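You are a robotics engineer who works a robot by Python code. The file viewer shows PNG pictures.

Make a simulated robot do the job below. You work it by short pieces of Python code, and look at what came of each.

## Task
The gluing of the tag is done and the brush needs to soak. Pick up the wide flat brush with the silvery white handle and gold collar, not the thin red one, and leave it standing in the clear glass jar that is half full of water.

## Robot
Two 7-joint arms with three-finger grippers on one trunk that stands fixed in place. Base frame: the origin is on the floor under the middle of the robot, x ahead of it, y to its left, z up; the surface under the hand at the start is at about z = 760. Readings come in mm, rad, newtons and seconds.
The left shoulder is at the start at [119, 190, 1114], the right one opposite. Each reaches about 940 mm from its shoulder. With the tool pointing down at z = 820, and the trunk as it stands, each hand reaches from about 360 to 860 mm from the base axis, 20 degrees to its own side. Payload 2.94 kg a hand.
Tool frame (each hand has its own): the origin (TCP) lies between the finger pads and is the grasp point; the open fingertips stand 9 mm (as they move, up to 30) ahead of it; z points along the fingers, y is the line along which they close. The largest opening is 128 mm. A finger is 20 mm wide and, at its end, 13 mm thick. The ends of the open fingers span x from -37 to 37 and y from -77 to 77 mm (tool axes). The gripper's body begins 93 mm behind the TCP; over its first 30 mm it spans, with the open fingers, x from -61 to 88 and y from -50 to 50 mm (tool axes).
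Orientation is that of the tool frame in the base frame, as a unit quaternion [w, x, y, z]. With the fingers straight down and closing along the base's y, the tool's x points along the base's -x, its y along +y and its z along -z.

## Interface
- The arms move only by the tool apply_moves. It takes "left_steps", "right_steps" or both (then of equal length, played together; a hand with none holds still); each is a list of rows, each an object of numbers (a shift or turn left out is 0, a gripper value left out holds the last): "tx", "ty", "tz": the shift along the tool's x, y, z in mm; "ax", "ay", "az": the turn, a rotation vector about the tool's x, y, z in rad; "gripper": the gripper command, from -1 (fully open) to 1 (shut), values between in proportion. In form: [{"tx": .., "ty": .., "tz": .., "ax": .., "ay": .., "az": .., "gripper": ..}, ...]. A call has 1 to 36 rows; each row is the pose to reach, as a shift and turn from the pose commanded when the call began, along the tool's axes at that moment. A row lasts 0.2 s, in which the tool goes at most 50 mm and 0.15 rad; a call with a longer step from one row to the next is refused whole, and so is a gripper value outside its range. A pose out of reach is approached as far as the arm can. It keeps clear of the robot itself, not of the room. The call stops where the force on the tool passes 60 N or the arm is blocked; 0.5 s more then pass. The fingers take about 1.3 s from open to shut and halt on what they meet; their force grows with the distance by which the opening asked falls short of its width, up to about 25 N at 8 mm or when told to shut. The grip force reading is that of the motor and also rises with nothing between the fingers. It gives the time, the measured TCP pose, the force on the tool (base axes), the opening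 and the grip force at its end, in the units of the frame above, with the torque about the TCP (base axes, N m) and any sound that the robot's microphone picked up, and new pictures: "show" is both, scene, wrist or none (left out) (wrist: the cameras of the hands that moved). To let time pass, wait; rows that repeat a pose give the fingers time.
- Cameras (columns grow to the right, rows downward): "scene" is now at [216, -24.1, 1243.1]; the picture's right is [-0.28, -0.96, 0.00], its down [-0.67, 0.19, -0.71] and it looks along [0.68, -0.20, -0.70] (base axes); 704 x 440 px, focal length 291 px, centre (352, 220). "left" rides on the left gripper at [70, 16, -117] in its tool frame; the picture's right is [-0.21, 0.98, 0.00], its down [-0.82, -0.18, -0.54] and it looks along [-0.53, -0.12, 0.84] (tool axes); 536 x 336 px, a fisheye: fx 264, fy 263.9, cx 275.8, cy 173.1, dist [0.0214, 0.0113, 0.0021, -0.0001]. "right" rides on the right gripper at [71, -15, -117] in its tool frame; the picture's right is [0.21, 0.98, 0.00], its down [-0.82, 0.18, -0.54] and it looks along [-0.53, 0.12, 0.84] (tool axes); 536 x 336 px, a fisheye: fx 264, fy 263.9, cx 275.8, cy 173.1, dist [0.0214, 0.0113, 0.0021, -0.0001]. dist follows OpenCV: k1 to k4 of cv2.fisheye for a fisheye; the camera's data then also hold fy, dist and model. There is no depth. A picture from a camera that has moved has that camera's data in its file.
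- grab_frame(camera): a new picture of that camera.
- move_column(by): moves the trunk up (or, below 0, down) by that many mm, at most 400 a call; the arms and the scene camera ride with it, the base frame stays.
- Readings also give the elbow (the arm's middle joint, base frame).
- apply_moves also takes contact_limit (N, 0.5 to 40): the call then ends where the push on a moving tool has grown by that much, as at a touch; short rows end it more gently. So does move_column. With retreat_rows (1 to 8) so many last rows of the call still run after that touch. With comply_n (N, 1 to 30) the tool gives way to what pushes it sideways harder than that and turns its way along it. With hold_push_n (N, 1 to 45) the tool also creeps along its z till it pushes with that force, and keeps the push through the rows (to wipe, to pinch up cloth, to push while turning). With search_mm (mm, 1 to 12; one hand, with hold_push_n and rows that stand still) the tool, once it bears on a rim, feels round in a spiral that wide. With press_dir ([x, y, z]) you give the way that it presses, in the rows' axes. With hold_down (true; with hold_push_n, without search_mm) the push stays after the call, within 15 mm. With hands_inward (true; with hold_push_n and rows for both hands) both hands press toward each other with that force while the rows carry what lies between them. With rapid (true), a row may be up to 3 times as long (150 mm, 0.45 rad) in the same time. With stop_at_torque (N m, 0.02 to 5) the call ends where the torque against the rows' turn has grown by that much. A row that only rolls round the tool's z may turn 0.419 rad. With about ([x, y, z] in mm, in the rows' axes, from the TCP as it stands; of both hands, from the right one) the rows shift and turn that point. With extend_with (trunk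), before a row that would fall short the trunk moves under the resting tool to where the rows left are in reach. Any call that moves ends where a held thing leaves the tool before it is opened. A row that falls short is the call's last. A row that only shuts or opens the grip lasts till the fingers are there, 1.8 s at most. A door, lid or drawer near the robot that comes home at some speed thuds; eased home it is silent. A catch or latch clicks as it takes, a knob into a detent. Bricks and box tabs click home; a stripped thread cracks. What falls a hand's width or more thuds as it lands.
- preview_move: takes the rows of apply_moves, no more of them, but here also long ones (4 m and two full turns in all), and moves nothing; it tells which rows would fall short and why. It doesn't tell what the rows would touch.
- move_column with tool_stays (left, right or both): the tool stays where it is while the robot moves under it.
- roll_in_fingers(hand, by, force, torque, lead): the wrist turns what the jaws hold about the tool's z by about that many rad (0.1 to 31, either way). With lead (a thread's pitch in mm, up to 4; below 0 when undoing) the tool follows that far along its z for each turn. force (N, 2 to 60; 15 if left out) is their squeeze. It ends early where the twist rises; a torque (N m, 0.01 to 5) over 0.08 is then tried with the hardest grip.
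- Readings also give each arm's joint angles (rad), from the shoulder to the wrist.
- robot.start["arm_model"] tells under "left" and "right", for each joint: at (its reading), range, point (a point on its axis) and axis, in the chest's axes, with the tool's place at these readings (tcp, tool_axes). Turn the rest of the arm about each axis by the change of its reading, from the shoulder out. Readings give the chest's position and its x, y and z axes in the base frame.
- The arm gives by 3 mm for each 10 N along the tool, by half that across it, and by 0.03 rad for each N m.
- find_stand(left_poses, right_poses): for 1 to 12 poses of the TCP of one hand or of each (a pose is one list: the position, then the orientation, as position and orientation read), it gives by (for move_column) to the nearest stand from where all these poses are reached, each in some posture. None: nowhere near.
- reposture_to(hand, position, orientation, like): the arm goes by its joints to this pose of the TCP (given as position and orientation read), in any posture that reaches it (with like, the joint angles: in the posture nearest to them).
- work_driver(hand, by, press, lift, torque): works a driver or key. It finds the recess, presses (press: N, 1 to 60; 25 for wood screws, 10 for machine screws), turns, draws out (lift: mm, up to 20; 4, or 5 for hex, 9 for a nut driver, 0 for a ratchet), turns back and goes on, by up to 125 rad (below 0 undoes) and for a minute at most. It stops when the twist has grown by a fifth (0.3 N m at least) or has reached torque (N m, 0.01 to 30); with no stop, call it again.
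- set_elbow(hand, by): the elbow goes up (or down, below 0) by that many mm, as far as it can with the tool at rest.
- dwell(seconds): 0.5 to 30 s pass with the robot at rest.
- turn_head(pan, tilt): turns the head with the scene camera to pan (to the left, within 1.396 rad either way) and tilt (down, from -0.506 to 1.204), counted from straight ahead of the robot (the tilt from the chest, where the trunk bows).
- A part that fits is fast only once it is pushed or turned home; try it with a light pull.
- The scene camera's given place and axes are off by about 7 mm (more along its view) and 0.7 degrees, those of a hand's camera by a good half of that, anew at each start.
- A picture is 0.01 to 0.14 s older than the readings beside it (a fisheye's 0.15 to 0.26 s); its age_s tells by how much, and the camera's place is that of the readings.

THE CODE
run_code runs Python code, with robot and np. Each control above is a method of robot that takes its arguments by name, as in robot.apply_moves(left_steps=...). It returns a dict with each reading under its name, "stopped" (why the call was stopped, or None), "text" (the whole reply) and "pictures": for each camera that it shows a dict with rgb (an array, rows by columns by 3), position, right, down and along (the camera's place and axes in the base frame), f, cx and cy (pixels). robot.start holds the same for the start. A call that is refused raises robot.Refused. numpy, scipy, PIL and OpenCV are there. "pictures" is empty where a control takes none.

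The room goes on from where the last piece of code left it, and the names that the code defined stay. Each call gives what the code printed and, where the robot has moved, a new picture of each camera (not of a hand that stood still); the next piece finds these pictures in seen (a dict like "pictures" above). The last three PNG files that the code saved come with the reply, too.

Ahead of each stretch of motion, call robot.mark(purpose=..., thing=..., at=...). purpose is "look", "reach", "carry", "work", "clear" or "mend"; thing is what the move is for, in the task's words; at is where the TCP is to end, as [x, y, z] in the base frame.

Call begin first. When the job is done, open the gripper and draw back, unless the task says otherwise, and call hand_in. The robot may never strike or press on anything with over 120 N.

Request:
begin()

```text
The code runs in /workdir/runs/start0.
clock: 0.0
left_position: [592.3, 204.7, 1067.7]
left_orientation: [0.0, 0.0, 1.0, 0.0]
left_wrist_force: [-0.9, -0.1, -1.1]
left_torque: [0.03, -0.01, 0.02]
left_grip_width: 128.1
left_grip_force: 0.0
left_joint angles: [1.965, 1.262, -0.798, 1.695, 1.721, -2.011, 0.941]
left_elbow: [387.7, 430.3, 1156.5]
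right_position: [505.5, -270.3, 1164.6]
right_orientation: [0.001, 0.001, 1.0, 0.001]
right_wrist_force: [0.1, -0.4, 0.0]
right_torque: [-0.01, 0.06, 0.0]
right_grip_width: 128.0
right_grip_force: 0.0
right_joint angles: [2.407, 1.588, -1.157, 1.801, -1.107, 2.011, -2.257]
right_elbow: [293.3, -484.9, 1246.4]
trunk travel left (down, up): [-316.0, 231.0]
chest position: [69.2, -0.4, 1112.0]
chest axes: [[0.8315, -0.0002, -0.5556], [0.0002, 1.0, 0.0], [0.5556, -0.0001, 0.8315]]
head pan, tilt: [-0.279, 0.778]
at 0 s; pictures: scene, right, left
```

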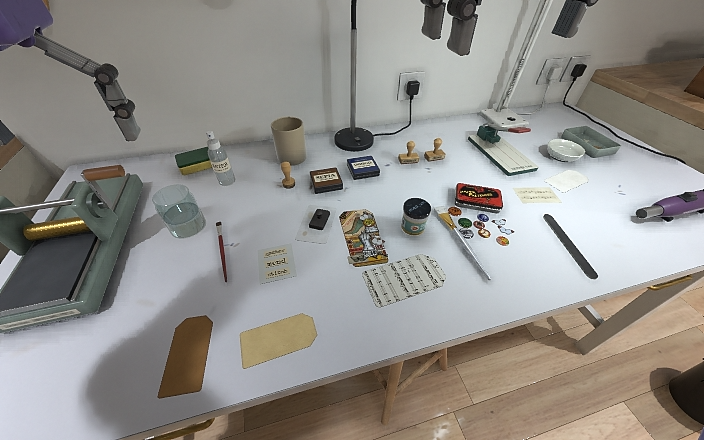

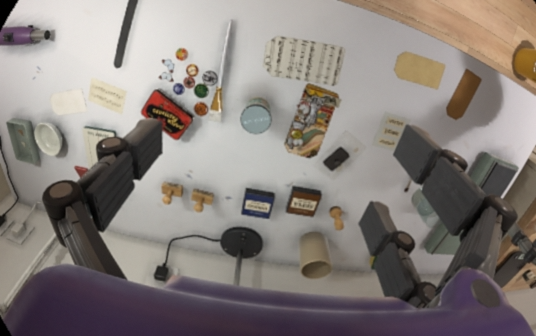

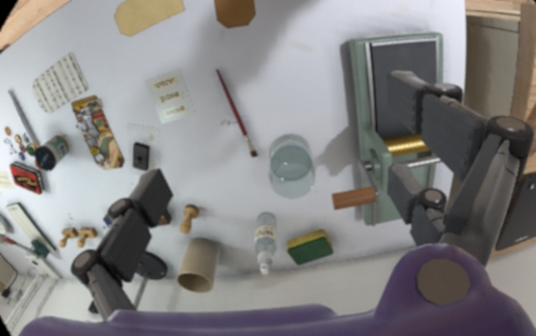

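```python
from PIL import Image
import cv2
S=robot.start
print(S.keys())
for k,p in S['pictures'].items():
    print(k,{a:(b if a!='rgb' else b.shape) for a,b in p.items()})
def crop(p,box,s,name):
    im=Image.fromarray(p['rgb'] if isinstance(p,dict) else p).crop(box)
    im=im.resize((int(im.width*s),int(im.height*s)),Image.BICUBIC); im.save(name)
P=S['pictures']
crop(P['scene'],(390,170,540,300),7,'a.png')
crop(P['scene'],(130,120,280,290),6,'b.png')
crop(P['right'],(140,0,300,150),6,'c.png')
print(S['arm_model'])
```

```text
dict_keys(['stopped', 'text', 'clock', 'left_position', 'left_orientation', 'left_wrist_force', 'left_torque', 'left_grip_width', 'left_grip_force', 'left_joint angles', 'left_elbow', 'right_position', 'right_orientation', 'right_wrist_force', 'right_torque', 'right_grip_width', 'right_grip_force', 'right_joint angles', 'right_elbow', 'trunk travel left (down, up)', 'chest position', 'chest axes', 'head pan, tilt', 'pictures', 'arm_model'])
scene {'position': array([ 216. ,  -24.1, 1243.1]), 'right': array([-0.2753, -0.9614,  0.    ]), 'down': array([-0.6749,  0.1933, -0.7122]), 'along': array([ 0.6846, -0.1961, -0.702 ]), 'f': 290.9, 'cx': 352.0, 'cy': 220.0, 'age_s': 0.043, 'rgb': (440, 704, 3)}
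right {'position': array([ 436.2, -286.1, 1282.2]), 'right': array([-2.136e-01,  9.769e-01,  9.000e-04]), 'down': array([0.8223, 0.1793, 0.5402]), 'along': array([ 0.5276,  0.1161, -0.8416]), 'f': 264.0, 'cx': 275.8, 'cy': 173.1, 'fy': 263.9, 'dist': array([ 0.0214,  0.0113,  0.0021, -0.0001]), 'model': 'fisheye', 'age_s': 0.215, 'rgb': (336, 536, 3)}
left {'position': array([ 522.2,  221.2, 1185. ]), 'right': array([2.168e-01, 9.762e-01, 7.000e-04]), 'down': array([ 0.822 , -0.1829,  0.5393]), 'along': array([ 0.5266, -0.1164, -0.8421]), 'f': 264.0, 'cx': 275.8, 'cy': 173.1, 'fy': 263.9, 'dist': array([ 0.0214,  0.0113,  0.0021, -0.0001]), 'model': 'fisheye', 'age_s': 0.201, 'rgb': (336, 536, 3)}
{'left': {'at': [1.96472, 1.26222, -0.79692, 1.69454, 1.72159, -2.0101, 0.94143], 'range': [[-1.15192, 2.96706], [-0.40143, 2.56563], [-2.56563, 2.56563], [0.03491, 2.51327], [-2.86234, 2.86234], [-2.00713, 2.00713], [-3.00197, 3.00197]], 'point': [[20.0, 125.6, 0.0], [39.9, 189.8, 28.5], [97.6, 268.3, 77.9], [240.6, 431.2, 215.3], [280.2, 372.3, 301.9], [327.4, 205.2, 450.3], [358.0, 205.1, 404.6]], 'axis': [[0.0, -0.9553, -0.2955], [-0.3838, -0.2729, 0.8822], [-0.5279, -0.719, -0.4521], [0.804, -0.2516, -0.5387], [-0.2063, 0.7317, -0.6496], [-0.6721, -0.5885, -0.4494], [-0.5559, 0.0001, 0.8313]], 'slides': [False, False, False, False, False, False, False], 'tcp': [459.7, 205.1, 252.5], 'tool_axes': [[-0.8313, 0.0002, -0.5559], [0.0003, 1.0, 0.0001], [0.5559, -0.0001, -0.8313]]}, 'right': {'at': [2.40681, 1.58773, -1.15698, 1.8017, -1.10619, 2.00992, -2.25671], 'range': [[-1.15192, 2.96706], [-0.40143, 2.56563], [-2.56563, 2.56563], [0.03491, 2.51327], [-2.86234, 2.86234], [-2.00713, 2.00713], [-3.00197, 3.00197]], 'point': [[20.0, -125.6, 0.0], [34.5, -187.5, 35.9], [54.9, -281.0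, 88.5], [111.7, -483.0, 236.4], [145.4, -430.2, 329.2], [200.3, -270.5, 483.1], [230.9, -270.4, 437.4]], 'axis': [[0.0, -0.9553, 0.2955], [0.7419, -0.1981, -0.6405], [0.1872, -0.8561, 0.4817], [-0.9382, -0.0105, 0.346], [0.2406, 0.6989, 0.6736], [-0.6429, 0.6347, -0.4289], [0.5559, 0.0014, -0.8312]], 'slides': [False, False, False, False, False, False, False], 'tcp': [332.6, -270.2, 285.3], 'tool_axes': [[-0.8312, 0.0017, -0.5559], [0.0007, 1.0, 0.0021], [0.5559, 0.0014, -0.8312]]}}
at 0 s; pictures: a.png, b.png, c.png
```

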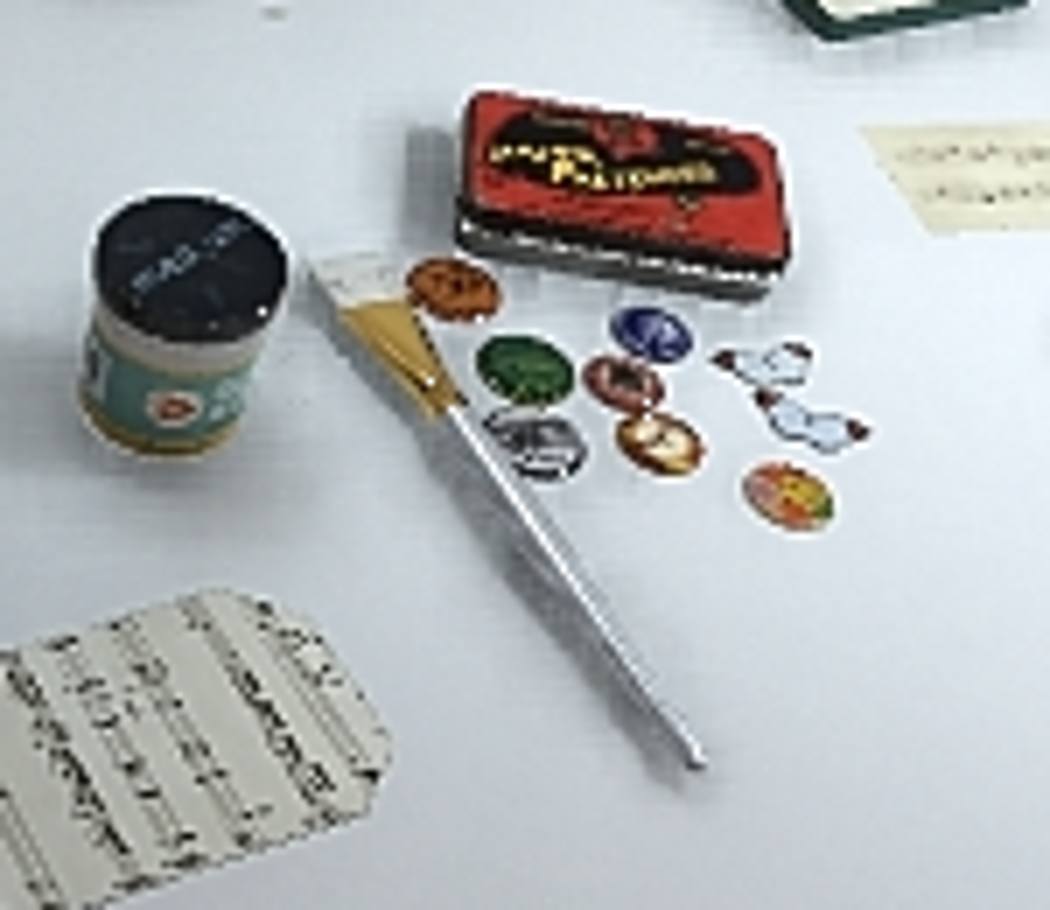

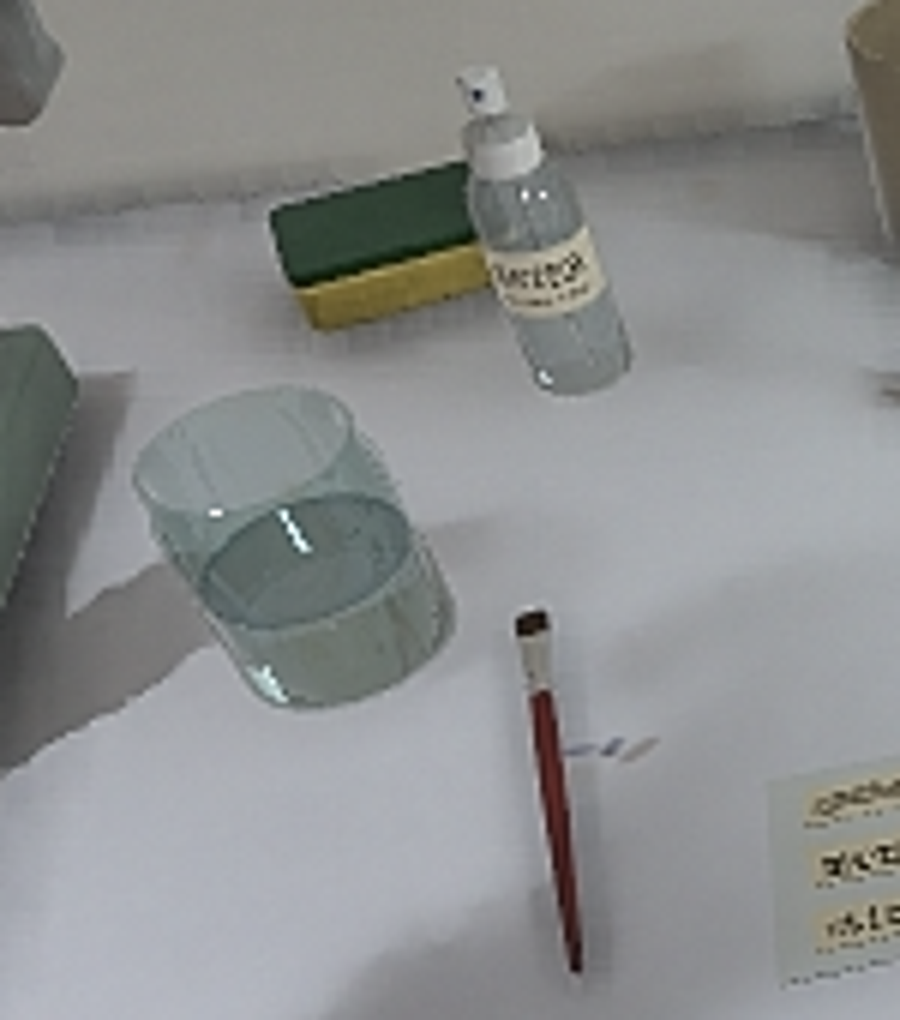

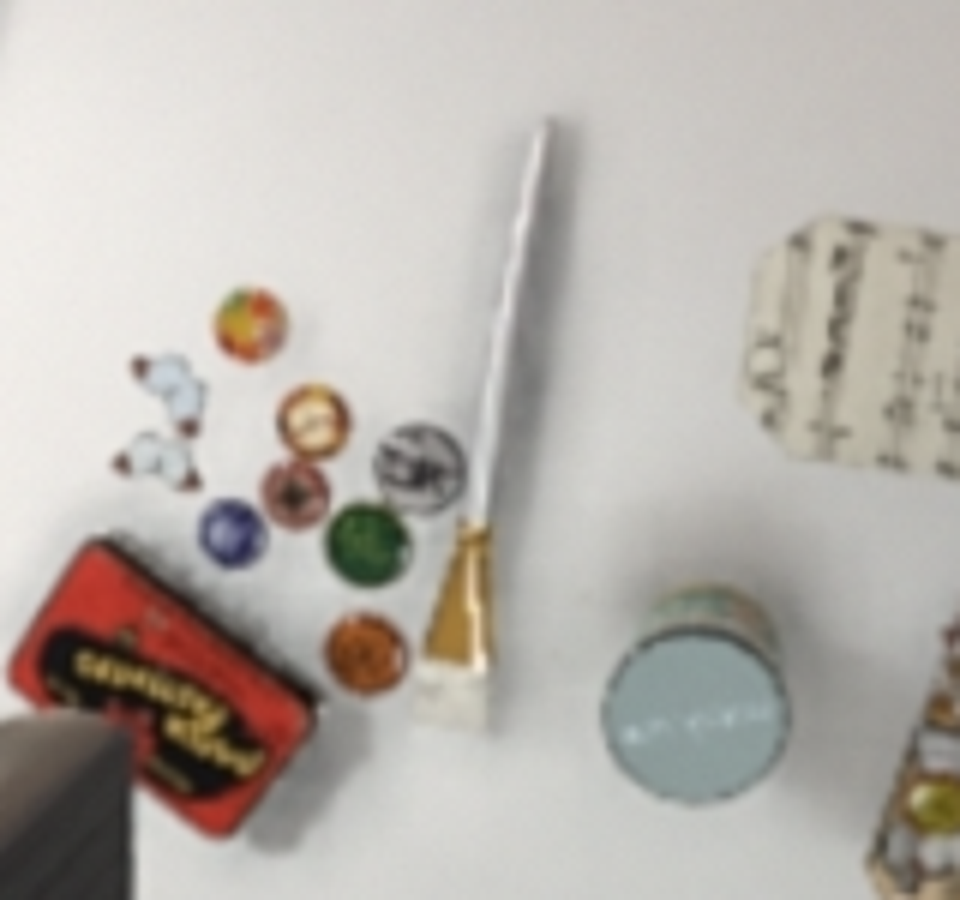

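```python
from scipy.spatial.transform import Rotation as Rot
np.set_printoptions(precision=3,suppress=True)
def ray(p,u,v):
    if p.get('model')=='fisheye':
        K=np.array([[p['f'],0,p['cx']],[0,p['fy'],p['cy']],[0,0,1]])
        x,y=cv2.fisheye.undistortPoints(np.array([[[u,v]]],float),K,np.array(p['dist'],float))[0,0]
    else:
        x=(u-p['cx'])/p['f'];y=(v-p['cy'])/p['f']
    d=x*np.array(p['right'])+y*np.array(p['down'])+np.array(p['along'])
    return np.array(p['position'],float),d/np.linalg.norm(d)
def onz(p,u,v,z):
    o,d=ray(p,u,v);return o+d*(z-o[2])/d[2]
def proj(p,X):
    X=np.atleast_2d(X)-p['position']
    c=np.stack([X@p['right'],X@p['down'],X@p['along']],1)
    if p.get('model')=='fisheye':
        r=np.hypot(c[:,0],c[:,1]);th=np.arctan2(r,c[:,2]);k=p['dist']
        td=th*(1+k[0]*th**2+k[1]*th**4+k[2]*th**6+k[3]*th**8)
        return np.stack([p['cx']+p['f']*td*c[:,0]/r,p['cy']+p['fy']*td*c[:,1]/r],1)
    return np.stack([p['cx']+p['f']*c[:,0]/c[:,2],p['cy']+p['f']*c[:,1]/c[:,2]],1)
def tri(*rs):
    A=np.zeros((3,3));b=np.zeros(3)
    for o,d in rs:
        M=np.eye(3)-np.outer(d,d);A+=M;b+=M@o
    X=np.linalg.solve(A,b)
    return X,[np.linalg.norm(np.cross(X-o,d)) for o,d in rs]
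def cp(box,s,x,y): return (box[0]+x/s-0.5,box[1]+y/s-0.5)
A=lambda x,y:cp((390,170),7,x,y)
B=lambda x,y:cp((130,120),6,x,y)
C=lambda x,y:cp((140,0),6,x,y)
for n,a,c in [('end',(700,768),(547,120)),('collar',(450,410),(476,523)),('collarfront',(375,305),(455,665)),('bristle',(345,258),(450,727)),('orange',(453,290),(366,653)),('green',(524,370),(368,544)),('multi',(788,495),(250,324)),('blue',(651,334),(232,533)),('grey',(537,445),(421,468))]:
    X,e=tri(ray(P['scene'],*A(*a)),ray(P['right'],*C(*c)))
    print(n,X,np.round(e,1),onz(P['scene'],*A(*a),764),onz(P['right'],*C(*c),764))
crop(P['left'],(230,110,350,290),6,'a.png')
crop(P['left'],(0,40,150,220),6,'b.png')
crop(P['scene'],(0,0,704,440),2,'c.png')
```

```text
end [ 448.947 -367.225  768.577] [1. 1.] [ 451.934 -369.821  764.   ] [ 448.281 -368.614  764.   ]
collar [ 582.544 -366.759  775.944] [2.5 2.5] [ 594.061 -374.005  764.   ] [ 583.991 -370.328  764.   ]
collarfront [ 633.282 -367.644  775.654] [2.3 2.3] [ 645.759 -374.969  764.   ] [ 635.954 -370.987  764.   ]
bristle [ 654.485 -366.48   779.034] [1.8 1.8] [ 670.394 -376.643  764.   ] [ 659.504 -370.026  764.   ]
orange [ 636.067 -399.835  771.759] [2.5 2.5] [ 645.147 -404.635  764.   ] [ 637.117 -403.144  764.   ]
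green [ 597.409 -403.868  769.675] [2.1 2.1] [ 603.736 -407.142  764.   ] [ 597.528 -406.548  764.   ]
multi [ 527.926 -453.541  768.668] [1.4 1.4] [ 532.012 -456.757  764.   ] [ 527.692 -456.011  764.   ]
blue [ 599.929 -452.174  771.294] [1.6 1.6] [ 607.149 -457.758  764.   ] [ 601.007 -455.604  764.   ]
grey [ 567.822 -389.696  769.   ] [1.2 1.2] [ 572.507 -392.812  764.   ] [ 568.167 -391.485  764.   ]
at 0 s; pictures: a.png, b.png, c.png
```

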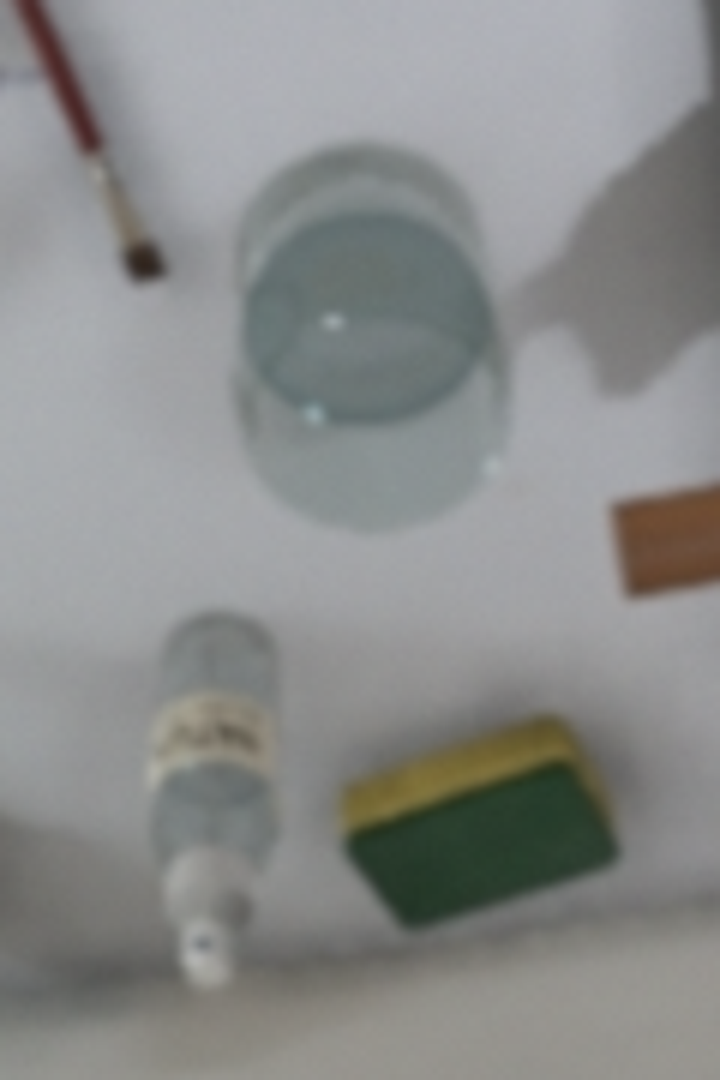

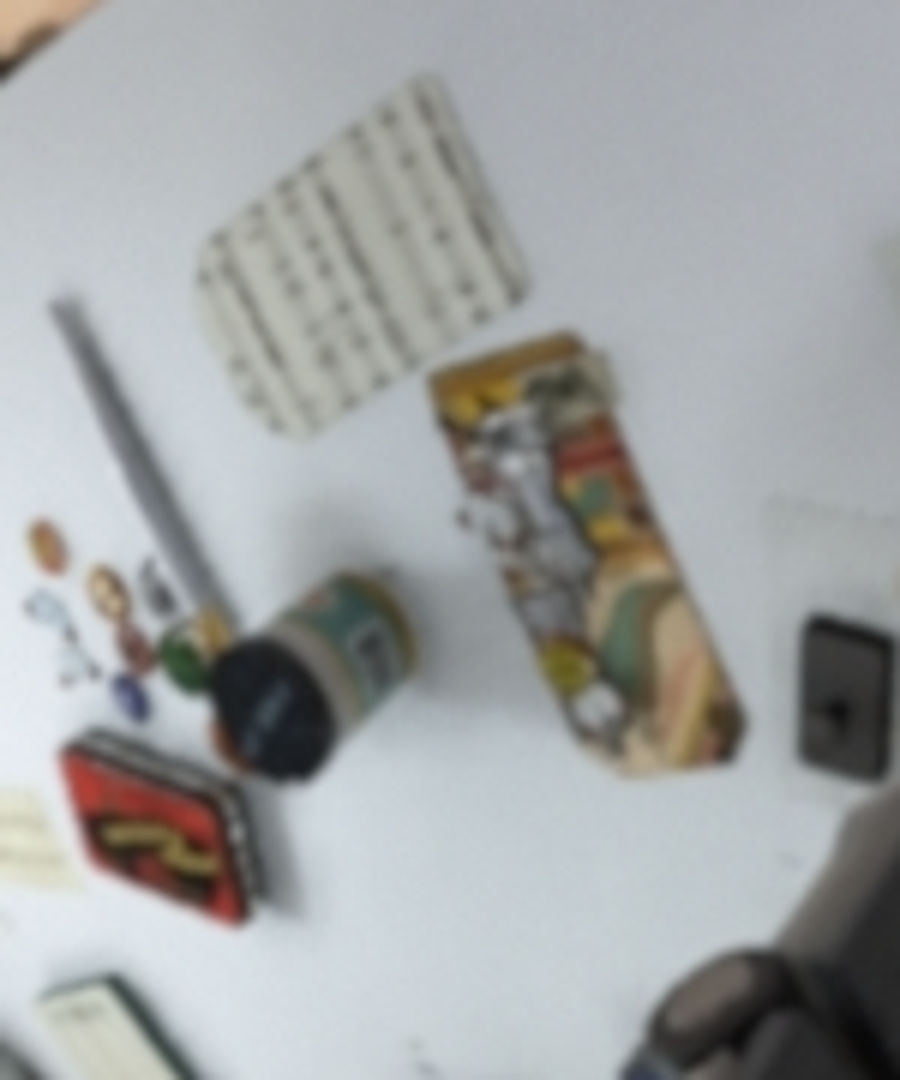

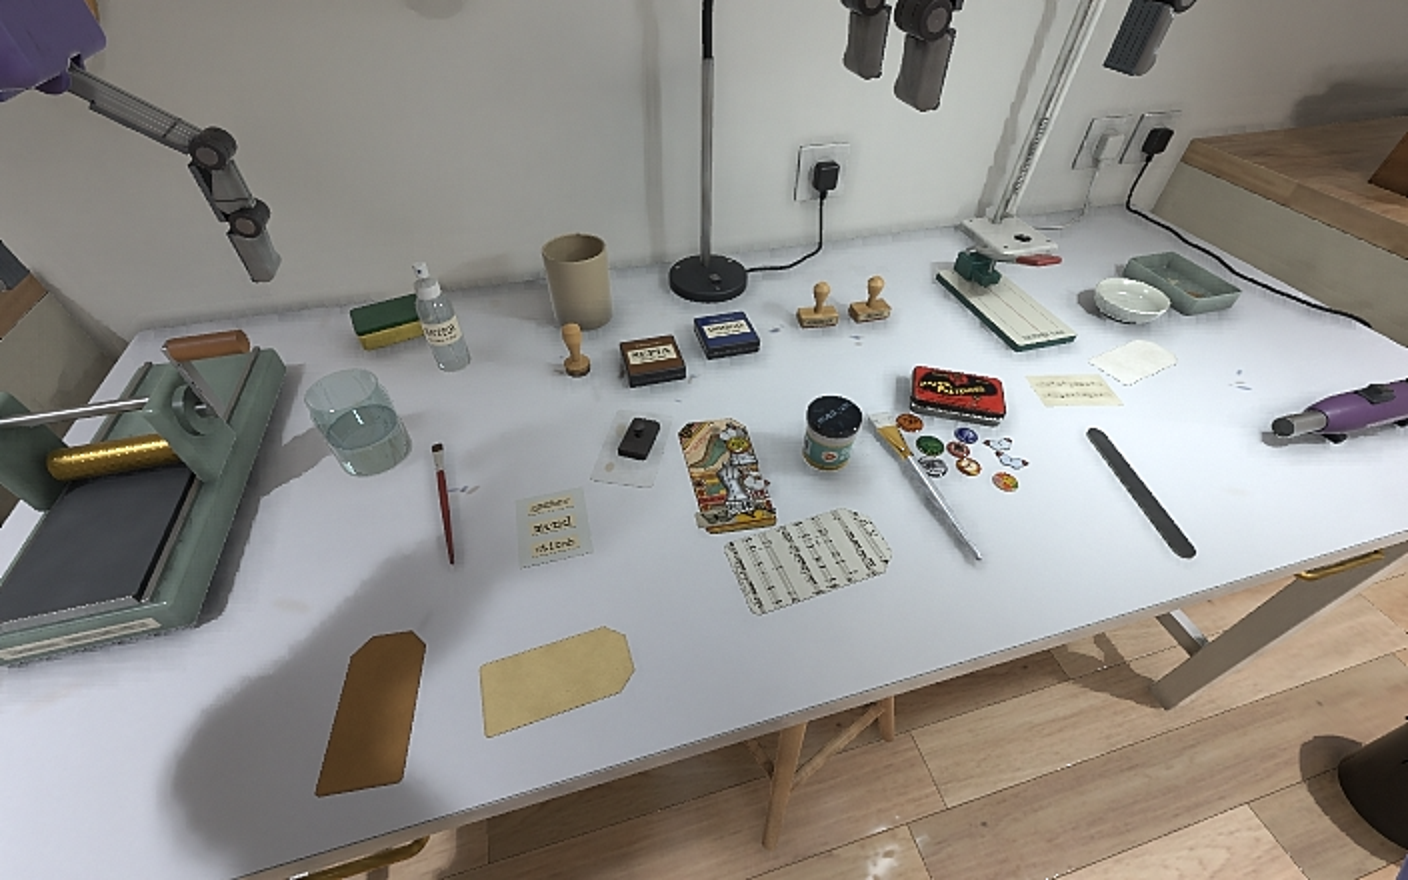

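```python
def avg(cam,n=6):
    fs=[]
    for i in range(n):
        r=robot.grab_frame(camera=cam)
        p=r['pictures'][cam]; fs.append(p['rgb'].astype(float))
    p=dict(p);p['rgb']=np.clip(np.mean(fs,0),0,255).astype(np.uint8);return p
Q={k:avg(k) for k in ['scene','left','right']}
def cropc(p,box,s,name,pts=None,st=True):
    a=p['rgb'][box[1]:box[3],box[0]:box[2]].astype(float)
    if st:
        lo,hi=np.percentile(a,[0.5,99.8]);a=np.clip((a-lo)/(hi-lo),0,1)*255
    a=cv2.resize(a.astype(np.uint8),None,fx=s,fy=s,interpolation=cv2.INTER_CUBIC)
    if pts is not None:
        for u,v in proj(p,pts):
            cv2.circle(a,(int(round((u+.5-box[0])*s)),int(round((v+.5-box[1])*s))),2,(255,0,0),-1)
    Image.fromarray(a).save(name)
cropc(Q['scene'],(140,170,220,250),12,'a.png')
cropc(Q['left'],(252,125,332,205),12,'b.png')
cropc(Q['right'],(0,0,536,336),3,'c.png')
```

```text
at 0 s; pictures: a.png, b.png, c.png
```

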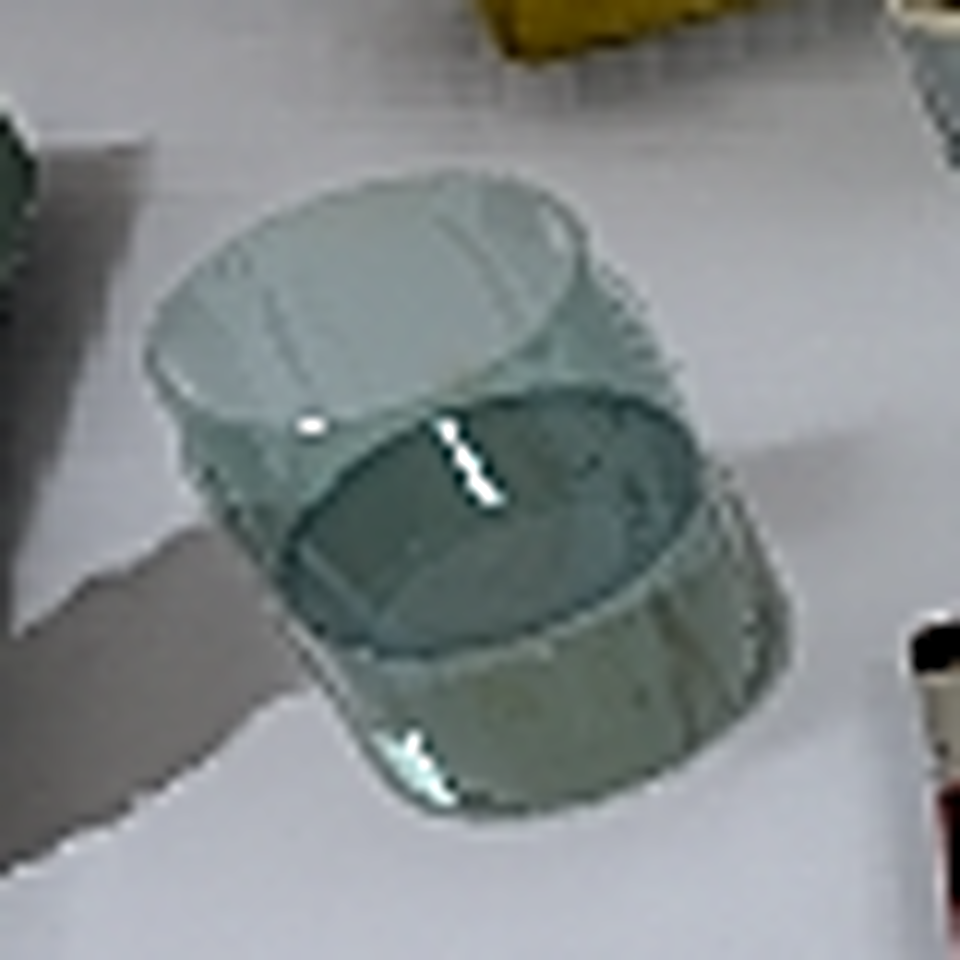

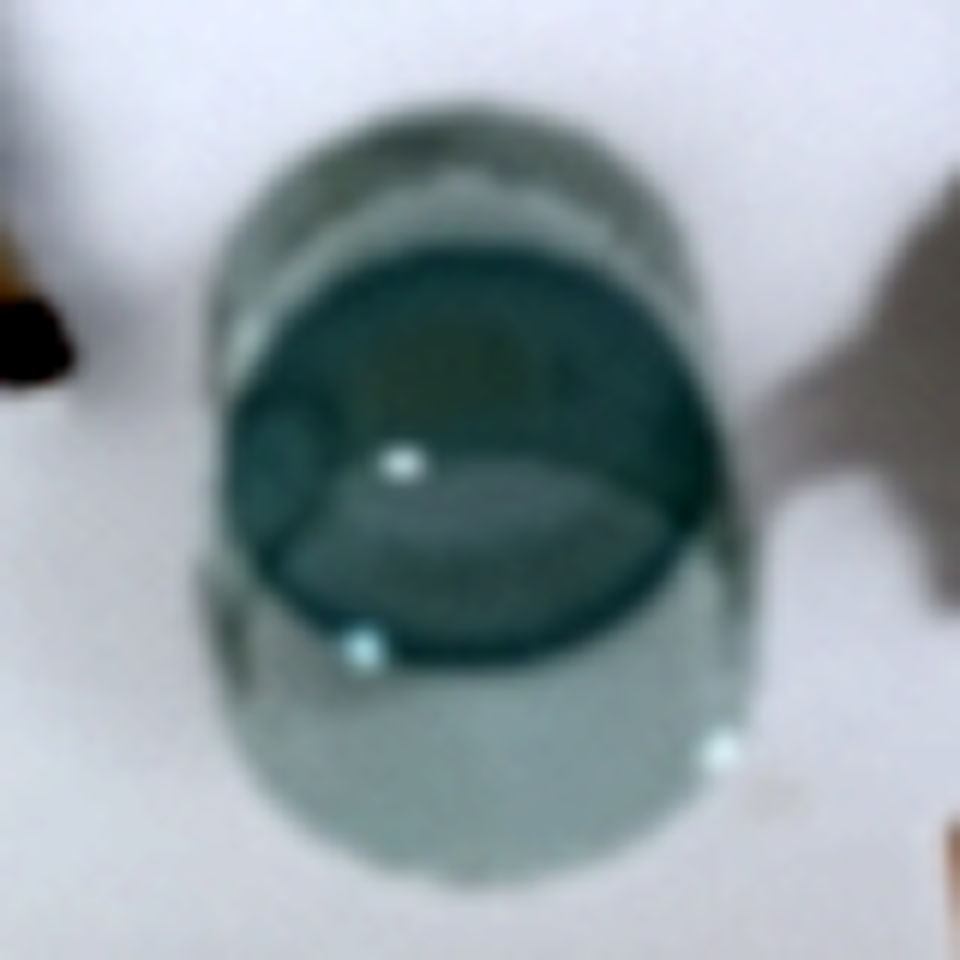

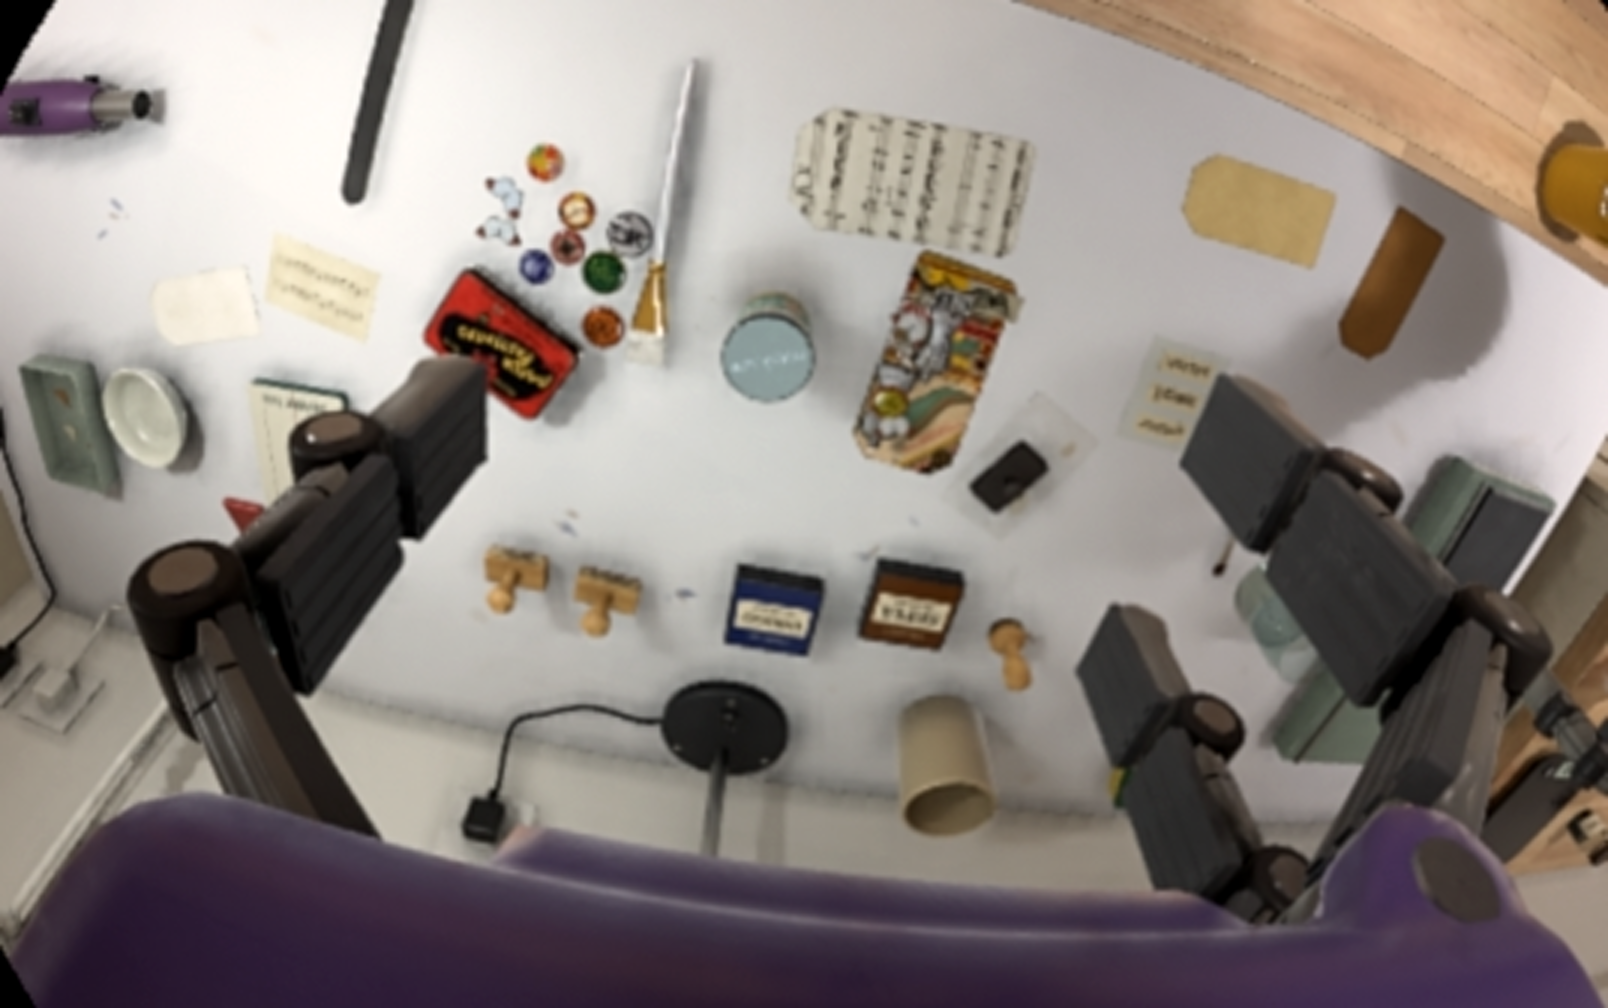

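```python
from scipy.optimize import least_squares
a_=lambda x,y:cp((140,170),12,x,y); b_=lambda x,y:cp((252,125),12,x,y)
obs={'rim':[('scene',a_(*q)) for q in [(147,355),(190,280),(300,207),(450,170),(550,195),(587,250),(550,315),(450,385),(320,425),(200,412)]]+[('left',b_(*q)) for q in [(480,888),(350,850),(260,770),(620,850),(720,760)]],
'water':[('scene',a_(*q)) for q in [(280,570),(340,475),(450,415),(570,388),(670,420),(702,480),(660,560),(540,635),(410,662),(310,630)]]+[('left',b_(*q)) for q in [(470,247),(330,285),(228,460),(290,600),(470,675),(640,610),(722,460),(640,305)]],
'base':[('scene',a_(*q)) for q in [(420,808),(500,822),(620,795),(730,735),(790,650)]]+[('left',b_(*q)) for q in [(460,97),(330,135),(235,235),(590,135),(680,225)]]}
def fitjar(cams):
    def res(x):
        r=[]
        for i,k in enumerate(['rim','water','base']):
            z,R=x[2+2*i],x[3+2*i]
            for c,uv in obs[k]:
                X=onz(cams[c],*uv,z); r.append(np.hypot(*(X[:2]-x[:2]))-R)
        r.append((x[7]-x[5]-2)*0.5)
        return r
    s=least_squares(res,[700,190,850,38,800,40,765,42]);return s.x,np.std(s.fun)
print(fitjar(Q))
cropc(Q['left'],(0,0,536,336),3,'a.png')
cropc(Q['scene'],(140,190,460,410),5,'b.png')
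```

```text
(array([732.643, 196.538, 881.969,  30.657, 832.291,  33.019, 796.912,
        37.143]), np.float64(2.2534789268794295))
at 0 s; pictures: a.png, b.png
```

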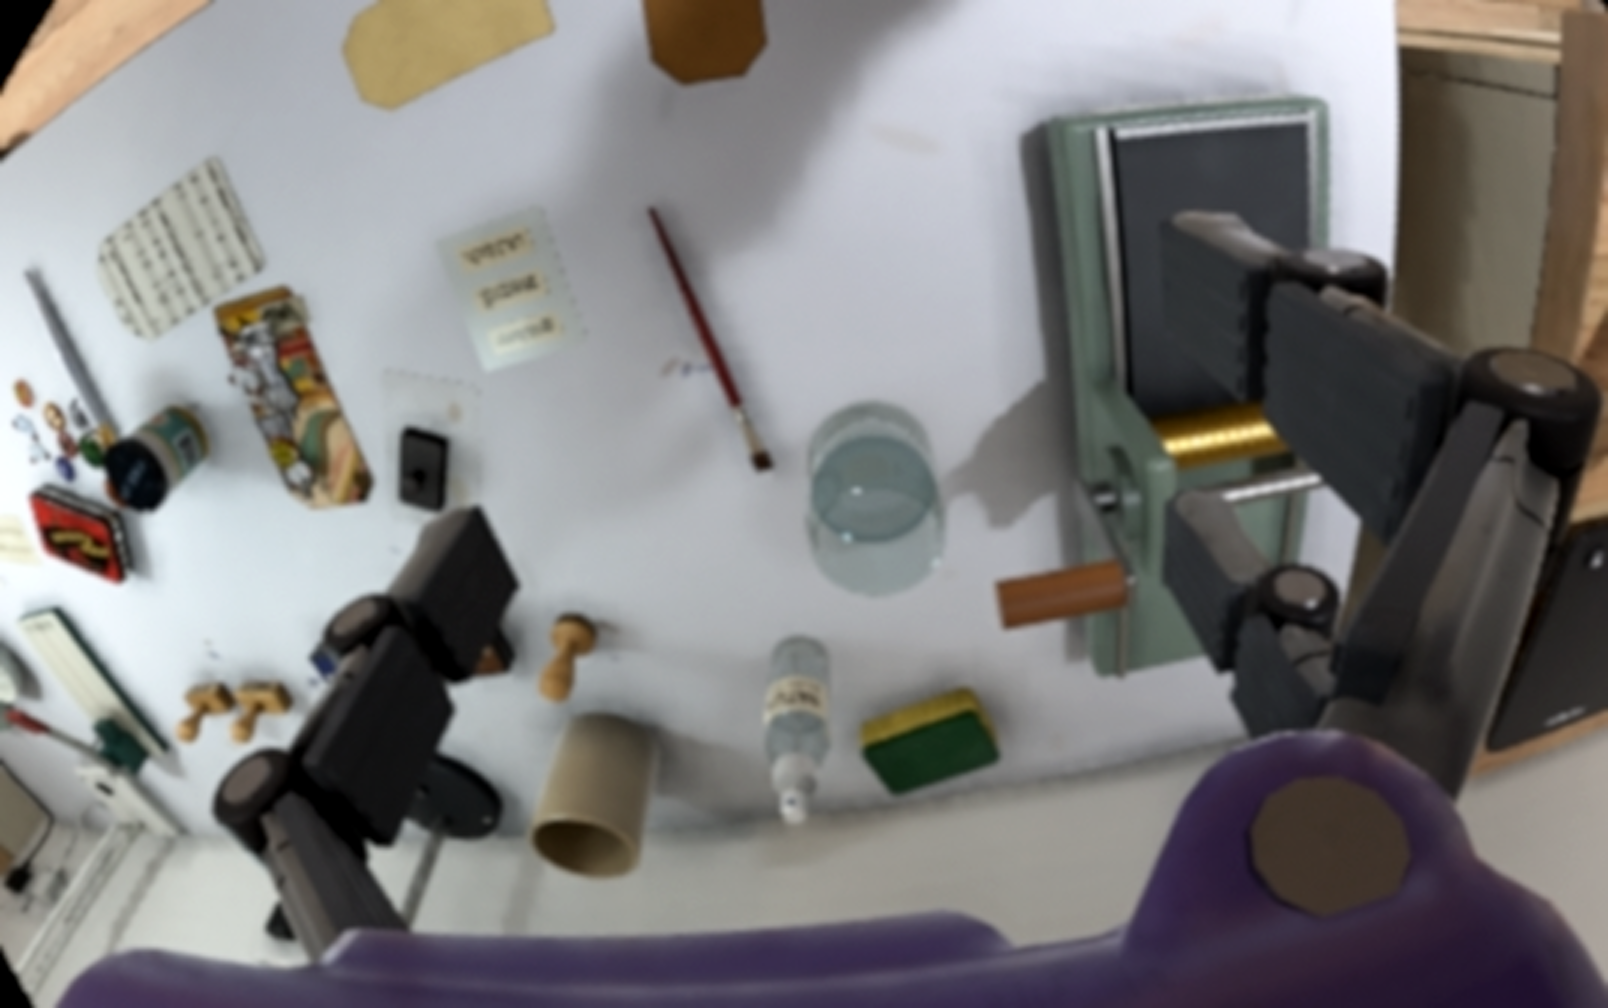

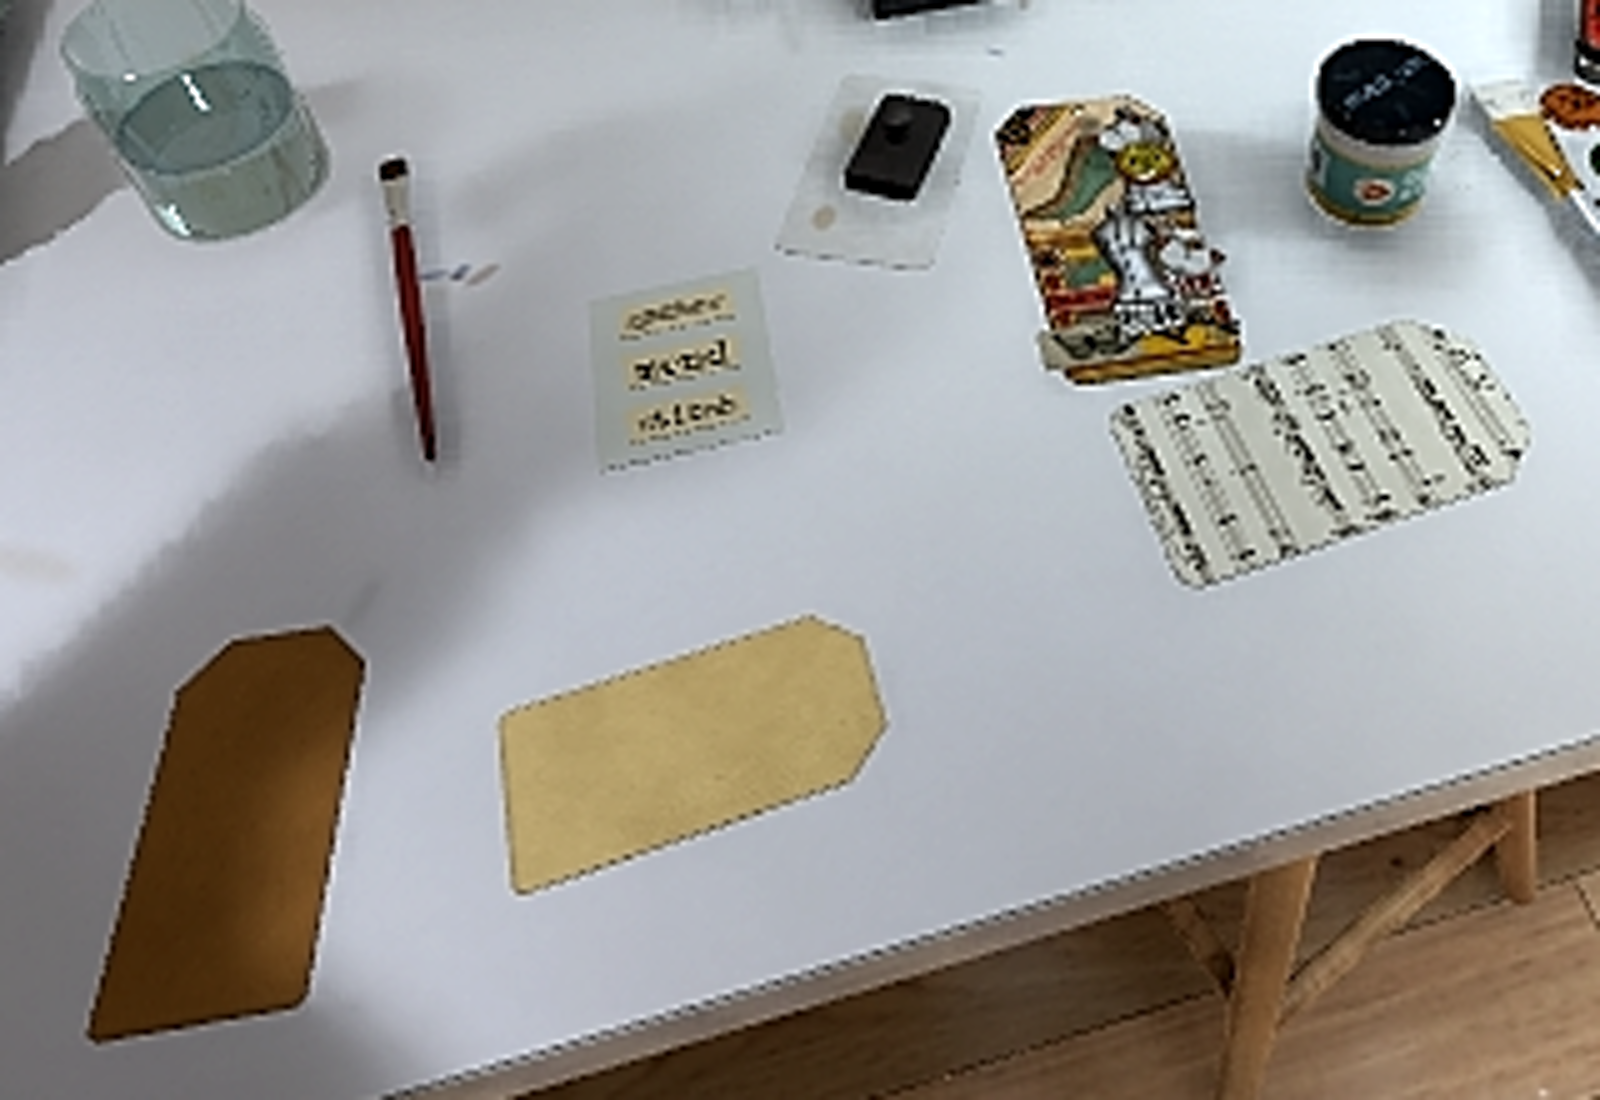

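```python
s5=lambda x,y:('scene',cp((140,190),5,x,y)); l3=lambda x,y:('left',cp((0,0),3,x,y)); r3=lambda x,y:('right',cp((0,0),3,x,y))
sA=lambda x,y:('scene',A(x,y)); rC=lambda x,y:('right',C(x,y)); lB=lambda x,y:('left',cp((0,40),6,x,y)); s2=lambda x,y:('scene',cp((0,0),2,x,y))
pts={ # name:(height above table or None, obs)
'y1':(0.5,[s5(810,615),l3(390,112),r3(1195,235)]),
'y2':(0.5,[s5(864,637),l3(357,97),r3(1181,208)]),
'y3':(0.5,[s5(888,722),l3(342,48),r3(1193,168)]),
'y4':(0.5,[s5(853,778),l3(357,15),r3(1218,153)]),
'y5':(0.5,[s5(499,716),l3(555,30),r3(1312,268)]),
'y6':(0.5,[s5(514,897),r3(1336,193)]),
'b1':(0.5,[s5(365,662),l3(651,60),r3(1339,322)]),
'b2':(0.5,[s5(330,626),l3(685,85),r3(1343,348)]),
'b3':(0.5,[s5(235,640),l3(745,76),r3(1368,361)]),
'b4':(0.5,[s5(176,692),l3(767,40)]),
'b5':(0.5,[s5(87,1043),r3(1445,238)]),
'b6':(0.5,[s5(306,1004),r3(1401,206)]),
'w1':(0.5,[s5(588,300),l3(585,338)]),
'w2':(0.5,[s5(756,268),l3(487,373),r3(1118,436)]),
'w3':(0.5,[s5(785,432),l3(437,232),r3(1157,336)]),
'w4':(0.5,[s5(603,472),l3(543,207)]),
'redend':(None,[s5(431,462),l3(652,208)]),
'redtip':(None,[s5(393,168),l3(762,461),r3(1219,569)]),
'multi':(None,[sA(788,495),rC(250,324),lB(47,546)]),
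'blue':(None,[sA(651,334),rC(232,533),lB(130,697)]),
'green':(None,[sA(524,370),rC(368,544)]),
'grey':(None,[sA(537,445),rC(421,468)]),
'orange':(None,[sA(453,290),rC(366,653)]),
'cream':(None,[sA(660,443),rC(314,421),lB(108,592)]),
'end':(None,[sA(700,768),rC(547,120),lB(58,302)]),
'collar':(None,[sA(450,410),rC(476,523),lB(205,612)]),
'collarfront':(None,[sA(375,305),rC(455,665)]),
'bristle':(None,[sA(345,258),rC(450,727)]),
'lid':(None,[sA(192,268),rC(696,716),lB(272,707)]),
'p1':(0.5,[s2(1026,376),r3(366,341)]),
'p2':(0.5,[s2(1124,405),r3(277,233)]),
'p3':(0.5,[s2(1046,407),r3(381,272)]),
'spray':(None,[('scene',B(477,94)),('left',cp((230,110),6,203,943))]),
'stamp':(None,[s2(571,331),l3(555,686),r3(1017,676)]),
}
def adj(p,x):
    q=dict(p);R=Rot.from_rotvec(x[3:6]).as_matrix()
    q['position']=p['position']+x[:3]
    for k in ['right','down','along']: q[k]=R@p[k]
    return q
names=list(pts); cn=['scene','left','right']
X0=np.array([tri(*[ray(Q[c],*uv) for c,uv in pts[n][1]])[0] for n in names])
def resb(x):
    cams={c:adj(Q[c],x[6*i:6*i+6]) for i,c in enumerate(cn)};zt=x[18];X=x[19:].reshape(-1,3);r=[]
    for n,Xi in zip(names,X):
        h,o=pts[n]
        for c,uv in o: r+=list((proj(cams[c],Xi)[0]-uv)/0.5)
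        if h is not None: r.append((Xi[2]-zt-h)/0.3)
    for i,(sp,sr) in enumerate([(5,0.008),(2.5,0.0045),(2.5,0.0045)]):
        r+=list(x[6*i:6*i+3]/sp)+list(x[6*i+3:6*i+6]/sr)
    r.append((zt-760)/5)
    return np.array(r)
sol=least_squares(resb,np.r_[np.zeros(18),760,X0.ravel()],loss='soft_l1',x_scale='jac')
x=sol.x;print(x[:18].reshape(3,6),x[18],np.std(sol.fun))
XX=dict(zip(names,x[19:].reshape(-1,3)))
for n in names: print(n,XX[n])
QC={c:adj(Q[c],x[6*i:6*i+6]) for i,c in enumerate(cn)}
print(fitjar(QC))
```

```text
[[ 2.595 -4.703 -7.295 -0.004  0.013  0.005]
 [ 1.538  0.505 -0.464 -0.001 -0.001  0.003]
 [-2.873  0.365  1.448  0.002  0.    -0.002]] 760.9545505397591 0.6139422430764797
y1 [475.534 -13.911 761.493]
y2 [460.801 -30.935 761.538]
y3 [430.524 -32.054 761.467]
y4 [415.629 -17.45  761.412]
y5 [467.257  90.953 761.451]
y6 [407.859  87.286 761.438]
b1 [498.551 135.015 761.461]
b2 [516.178 148.336 761.444]
b3 [519.397 179.146 761.435]
b4 [504.161 194.802 761.489]
b5 [400.549 204.948 761.436]
b6 [394.5   146.372 761.471]
w1 [637.399  53.706 761.513]
w2 [639.613 -14.648 761.46 ]
w3 [553.205 -14.142 761.415]
w4 [556.451  54.146 761.37 ]
redend [574.623 114.637 762.911]
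redtip [736.53  133.948 765.065]
multi [ 525.354 -455.526  762.044]
blue [ 599.041 -455.525  761.85 ]
green [ 596.142 -406.518  760.29 ]
grey [ 565.639 -391.595  761.207]
orange [ 635.93  -403.036  760.832]
cream [ 555.188 -429.773  761.946]
end [ 445.467 -367.811  764.465]
collar [ 580.872 -368.929  766.121]
collarfront [ 632.683 -370.137  765.494]
bristle [ 654.581 -369.149  768.155]
lid [ 613.523 -284.375  820.366]
p1 [ 675.224 -594.233  761.453]
p2 [ 595.371 -674.448  761.449]
p3 [ 617.691 -579.278  761.444]
spray [889.874 119.298 898.216]
stamp [842.356 -36.233 819.48 ]
(array([749.45 , 198.668, 854.675,  33.027, 802.597,  34.598, 764.323,
        37.862]), np.float64(0.6441691462028736))
at 0 s; pictures: none, as the robot has not moved
```

```python
def q2R(q): return Rot.from_quat([q[1],q[2],q[3],q[0]])
def R2q(R): q=R.as_quat(); return [float(q[3]),float(q[0]),float(q[1]),float(q[2])]
def rows_for(p0,R0,poses):
    rows=[]
    for ps in poses:
        t=R0.inv().apply(np.array(ps[0])-p0);a=(R0.inv()*ps[1]).as_rotvec()
        r=dict(tx=t[0],ty=t[1],tz=t[2],ax=a[0],ay=a[1],az=a[2])
        if len(ps)>2 and ps[2] is not None: r['gripper']=ps[2]
        rows.append({k:float(v) for k,v in r.items()})
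    return rows
p0=np.array(S['right_position']);R0=q2R(S['right_orientation'])
Rg=Rot.from_euler('z',-0.008)*q2R([0,0,1,0])
def Rp(phi):
    phi=np.radians(phi);z=np.array([np.cos(phi),np.sin(phi),0]);xx=np.array([0,0,1.]);return Rot.from_matrix(np.stack([xx,np.cross(z,xx),z],1))
def sl(Ra,Rb,t): return Ra*Rot.from_rotvec((Ra.inv()*Rb).as_rotvec()*t)
G=np.array([505,-368.3,792])
for phi in [90,75,60]:
    top=np.array([749,199,1035])-Rp(phi).apply([0,0,26])
    poses=[(G,Rg),(G+[0,0,80],Rg)]+[((G+[0,0,80])*(1-t)+top*t,sl(Rg,Rp(phi),t)) for t in [.25,.5,.75,1]]+[(top-[0,0,115],Rp(phi))]
    r=robot.preview_move(right_steps=rows_for(p0,R0,poses));print(phi,r['text'])
print(r.keys())
```

```text
90 every row is in reach
75 every row is in reach
60 every row is in reach
dict_keys(['stopped', 'text', 'every row is in reach', 'pictures'])
at 0 s; pictures: scene
```

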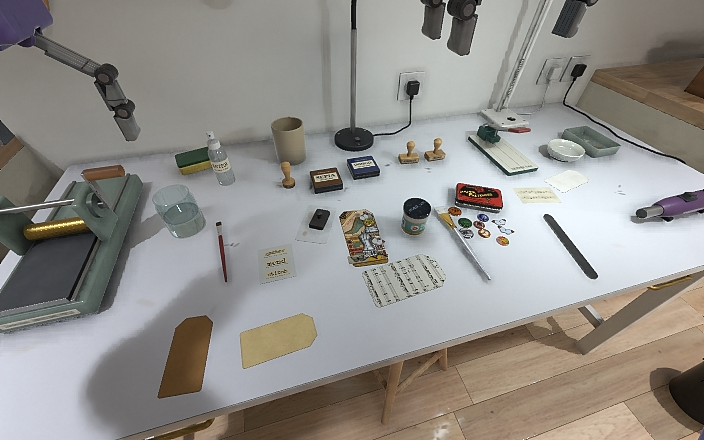

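```python
def ease(t): return 0.5-0.5*np.cos(np.pi*t)
cmd={'p':p0.copy(),'R':R0}
def go(poses,**kw):
    r=robot.apply_moves(right_steps=rows_for(cmd['p'],cmd['R'],poses),**kw)
    if r['stopped'] is None: cmd['p']=np.array(poses[-1][0],float);cmd['R']=poses[-1][1]
    else: cmd['p']=np.array(r['right_position']);cmd['R']=q2R(r['right_orientation'])
    print(r['text']);return r
pre=np.array([505,-368.3,840.])
N=12;poses=[]
for i in range(1,N+1):
    s=ease(i/N);sx=ease(min(1,i/(N-2)))
    p=p0+(pre-p0)*np.array([sx,sx,s])
    poses.append((p,sl(R0,Rg,s),-1+1.5*min(1,i/8)))
robot.mark(purpose='reach',thing='wide flat brush with the silvery white handle',at=[505,-368,791])
r=go(poses)
H={k:avg(k,4) for k in ['scene','right']}
cropc(H['right'],(0,0,536,336),3,'a.png',st=False)
cropc(H['scene'],(400,150,560,310),6,'b.png',st=False)
```

```text
clock: 3.0
left_position: [592.2, 204.9, 1067.4]
left_orientation: [0.0, 0.0, 1.0, 0.0]
left_wrist_force: [-0.2, 0.5, -0.8]
left_torque: [-0.02, -0.03, -0.04]
left_grip_width: 128.1
left_grip_force: 0.1
left_joint angles: [1.967, 1.262, -0.796, 1.695, 1.723, -2.011, 0.941]
left_elbow: [387.7, 430.3, 1156.5]
right_position: [503.6, -368.4, 840.5]
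right_orientation: [-0.002, 0.004, 1.0, 0.0]
right_wrist_force: [0.1, -0.4, 0.0]
right_torque: [0.0, -0.03, 0.02]
right_grip_width: 31.6
right_grip_force: 0.0
right_joint angles: [1.901, 1.812, -1.545, 2.021, -1.471, 1.237, -2.501]
right_elbow: [229.9, -530.0, 1187.7]
right joints allow a turn about the tool's z of: [5.411, -0.349]
trunk travel left (down, up): [-316.0, 231.0]
chest position: [70.9, 0.3, 1111.5]
chest axes: [[0.8311, 0.0, -0.5561], [0.0, 1.0, -0.0001], [0.5561, 0.0, 0.8311]]
head pan, tilt: [-0.279, 0.778]
at 3 s; pictures: scene, right, a.png, b.png
```

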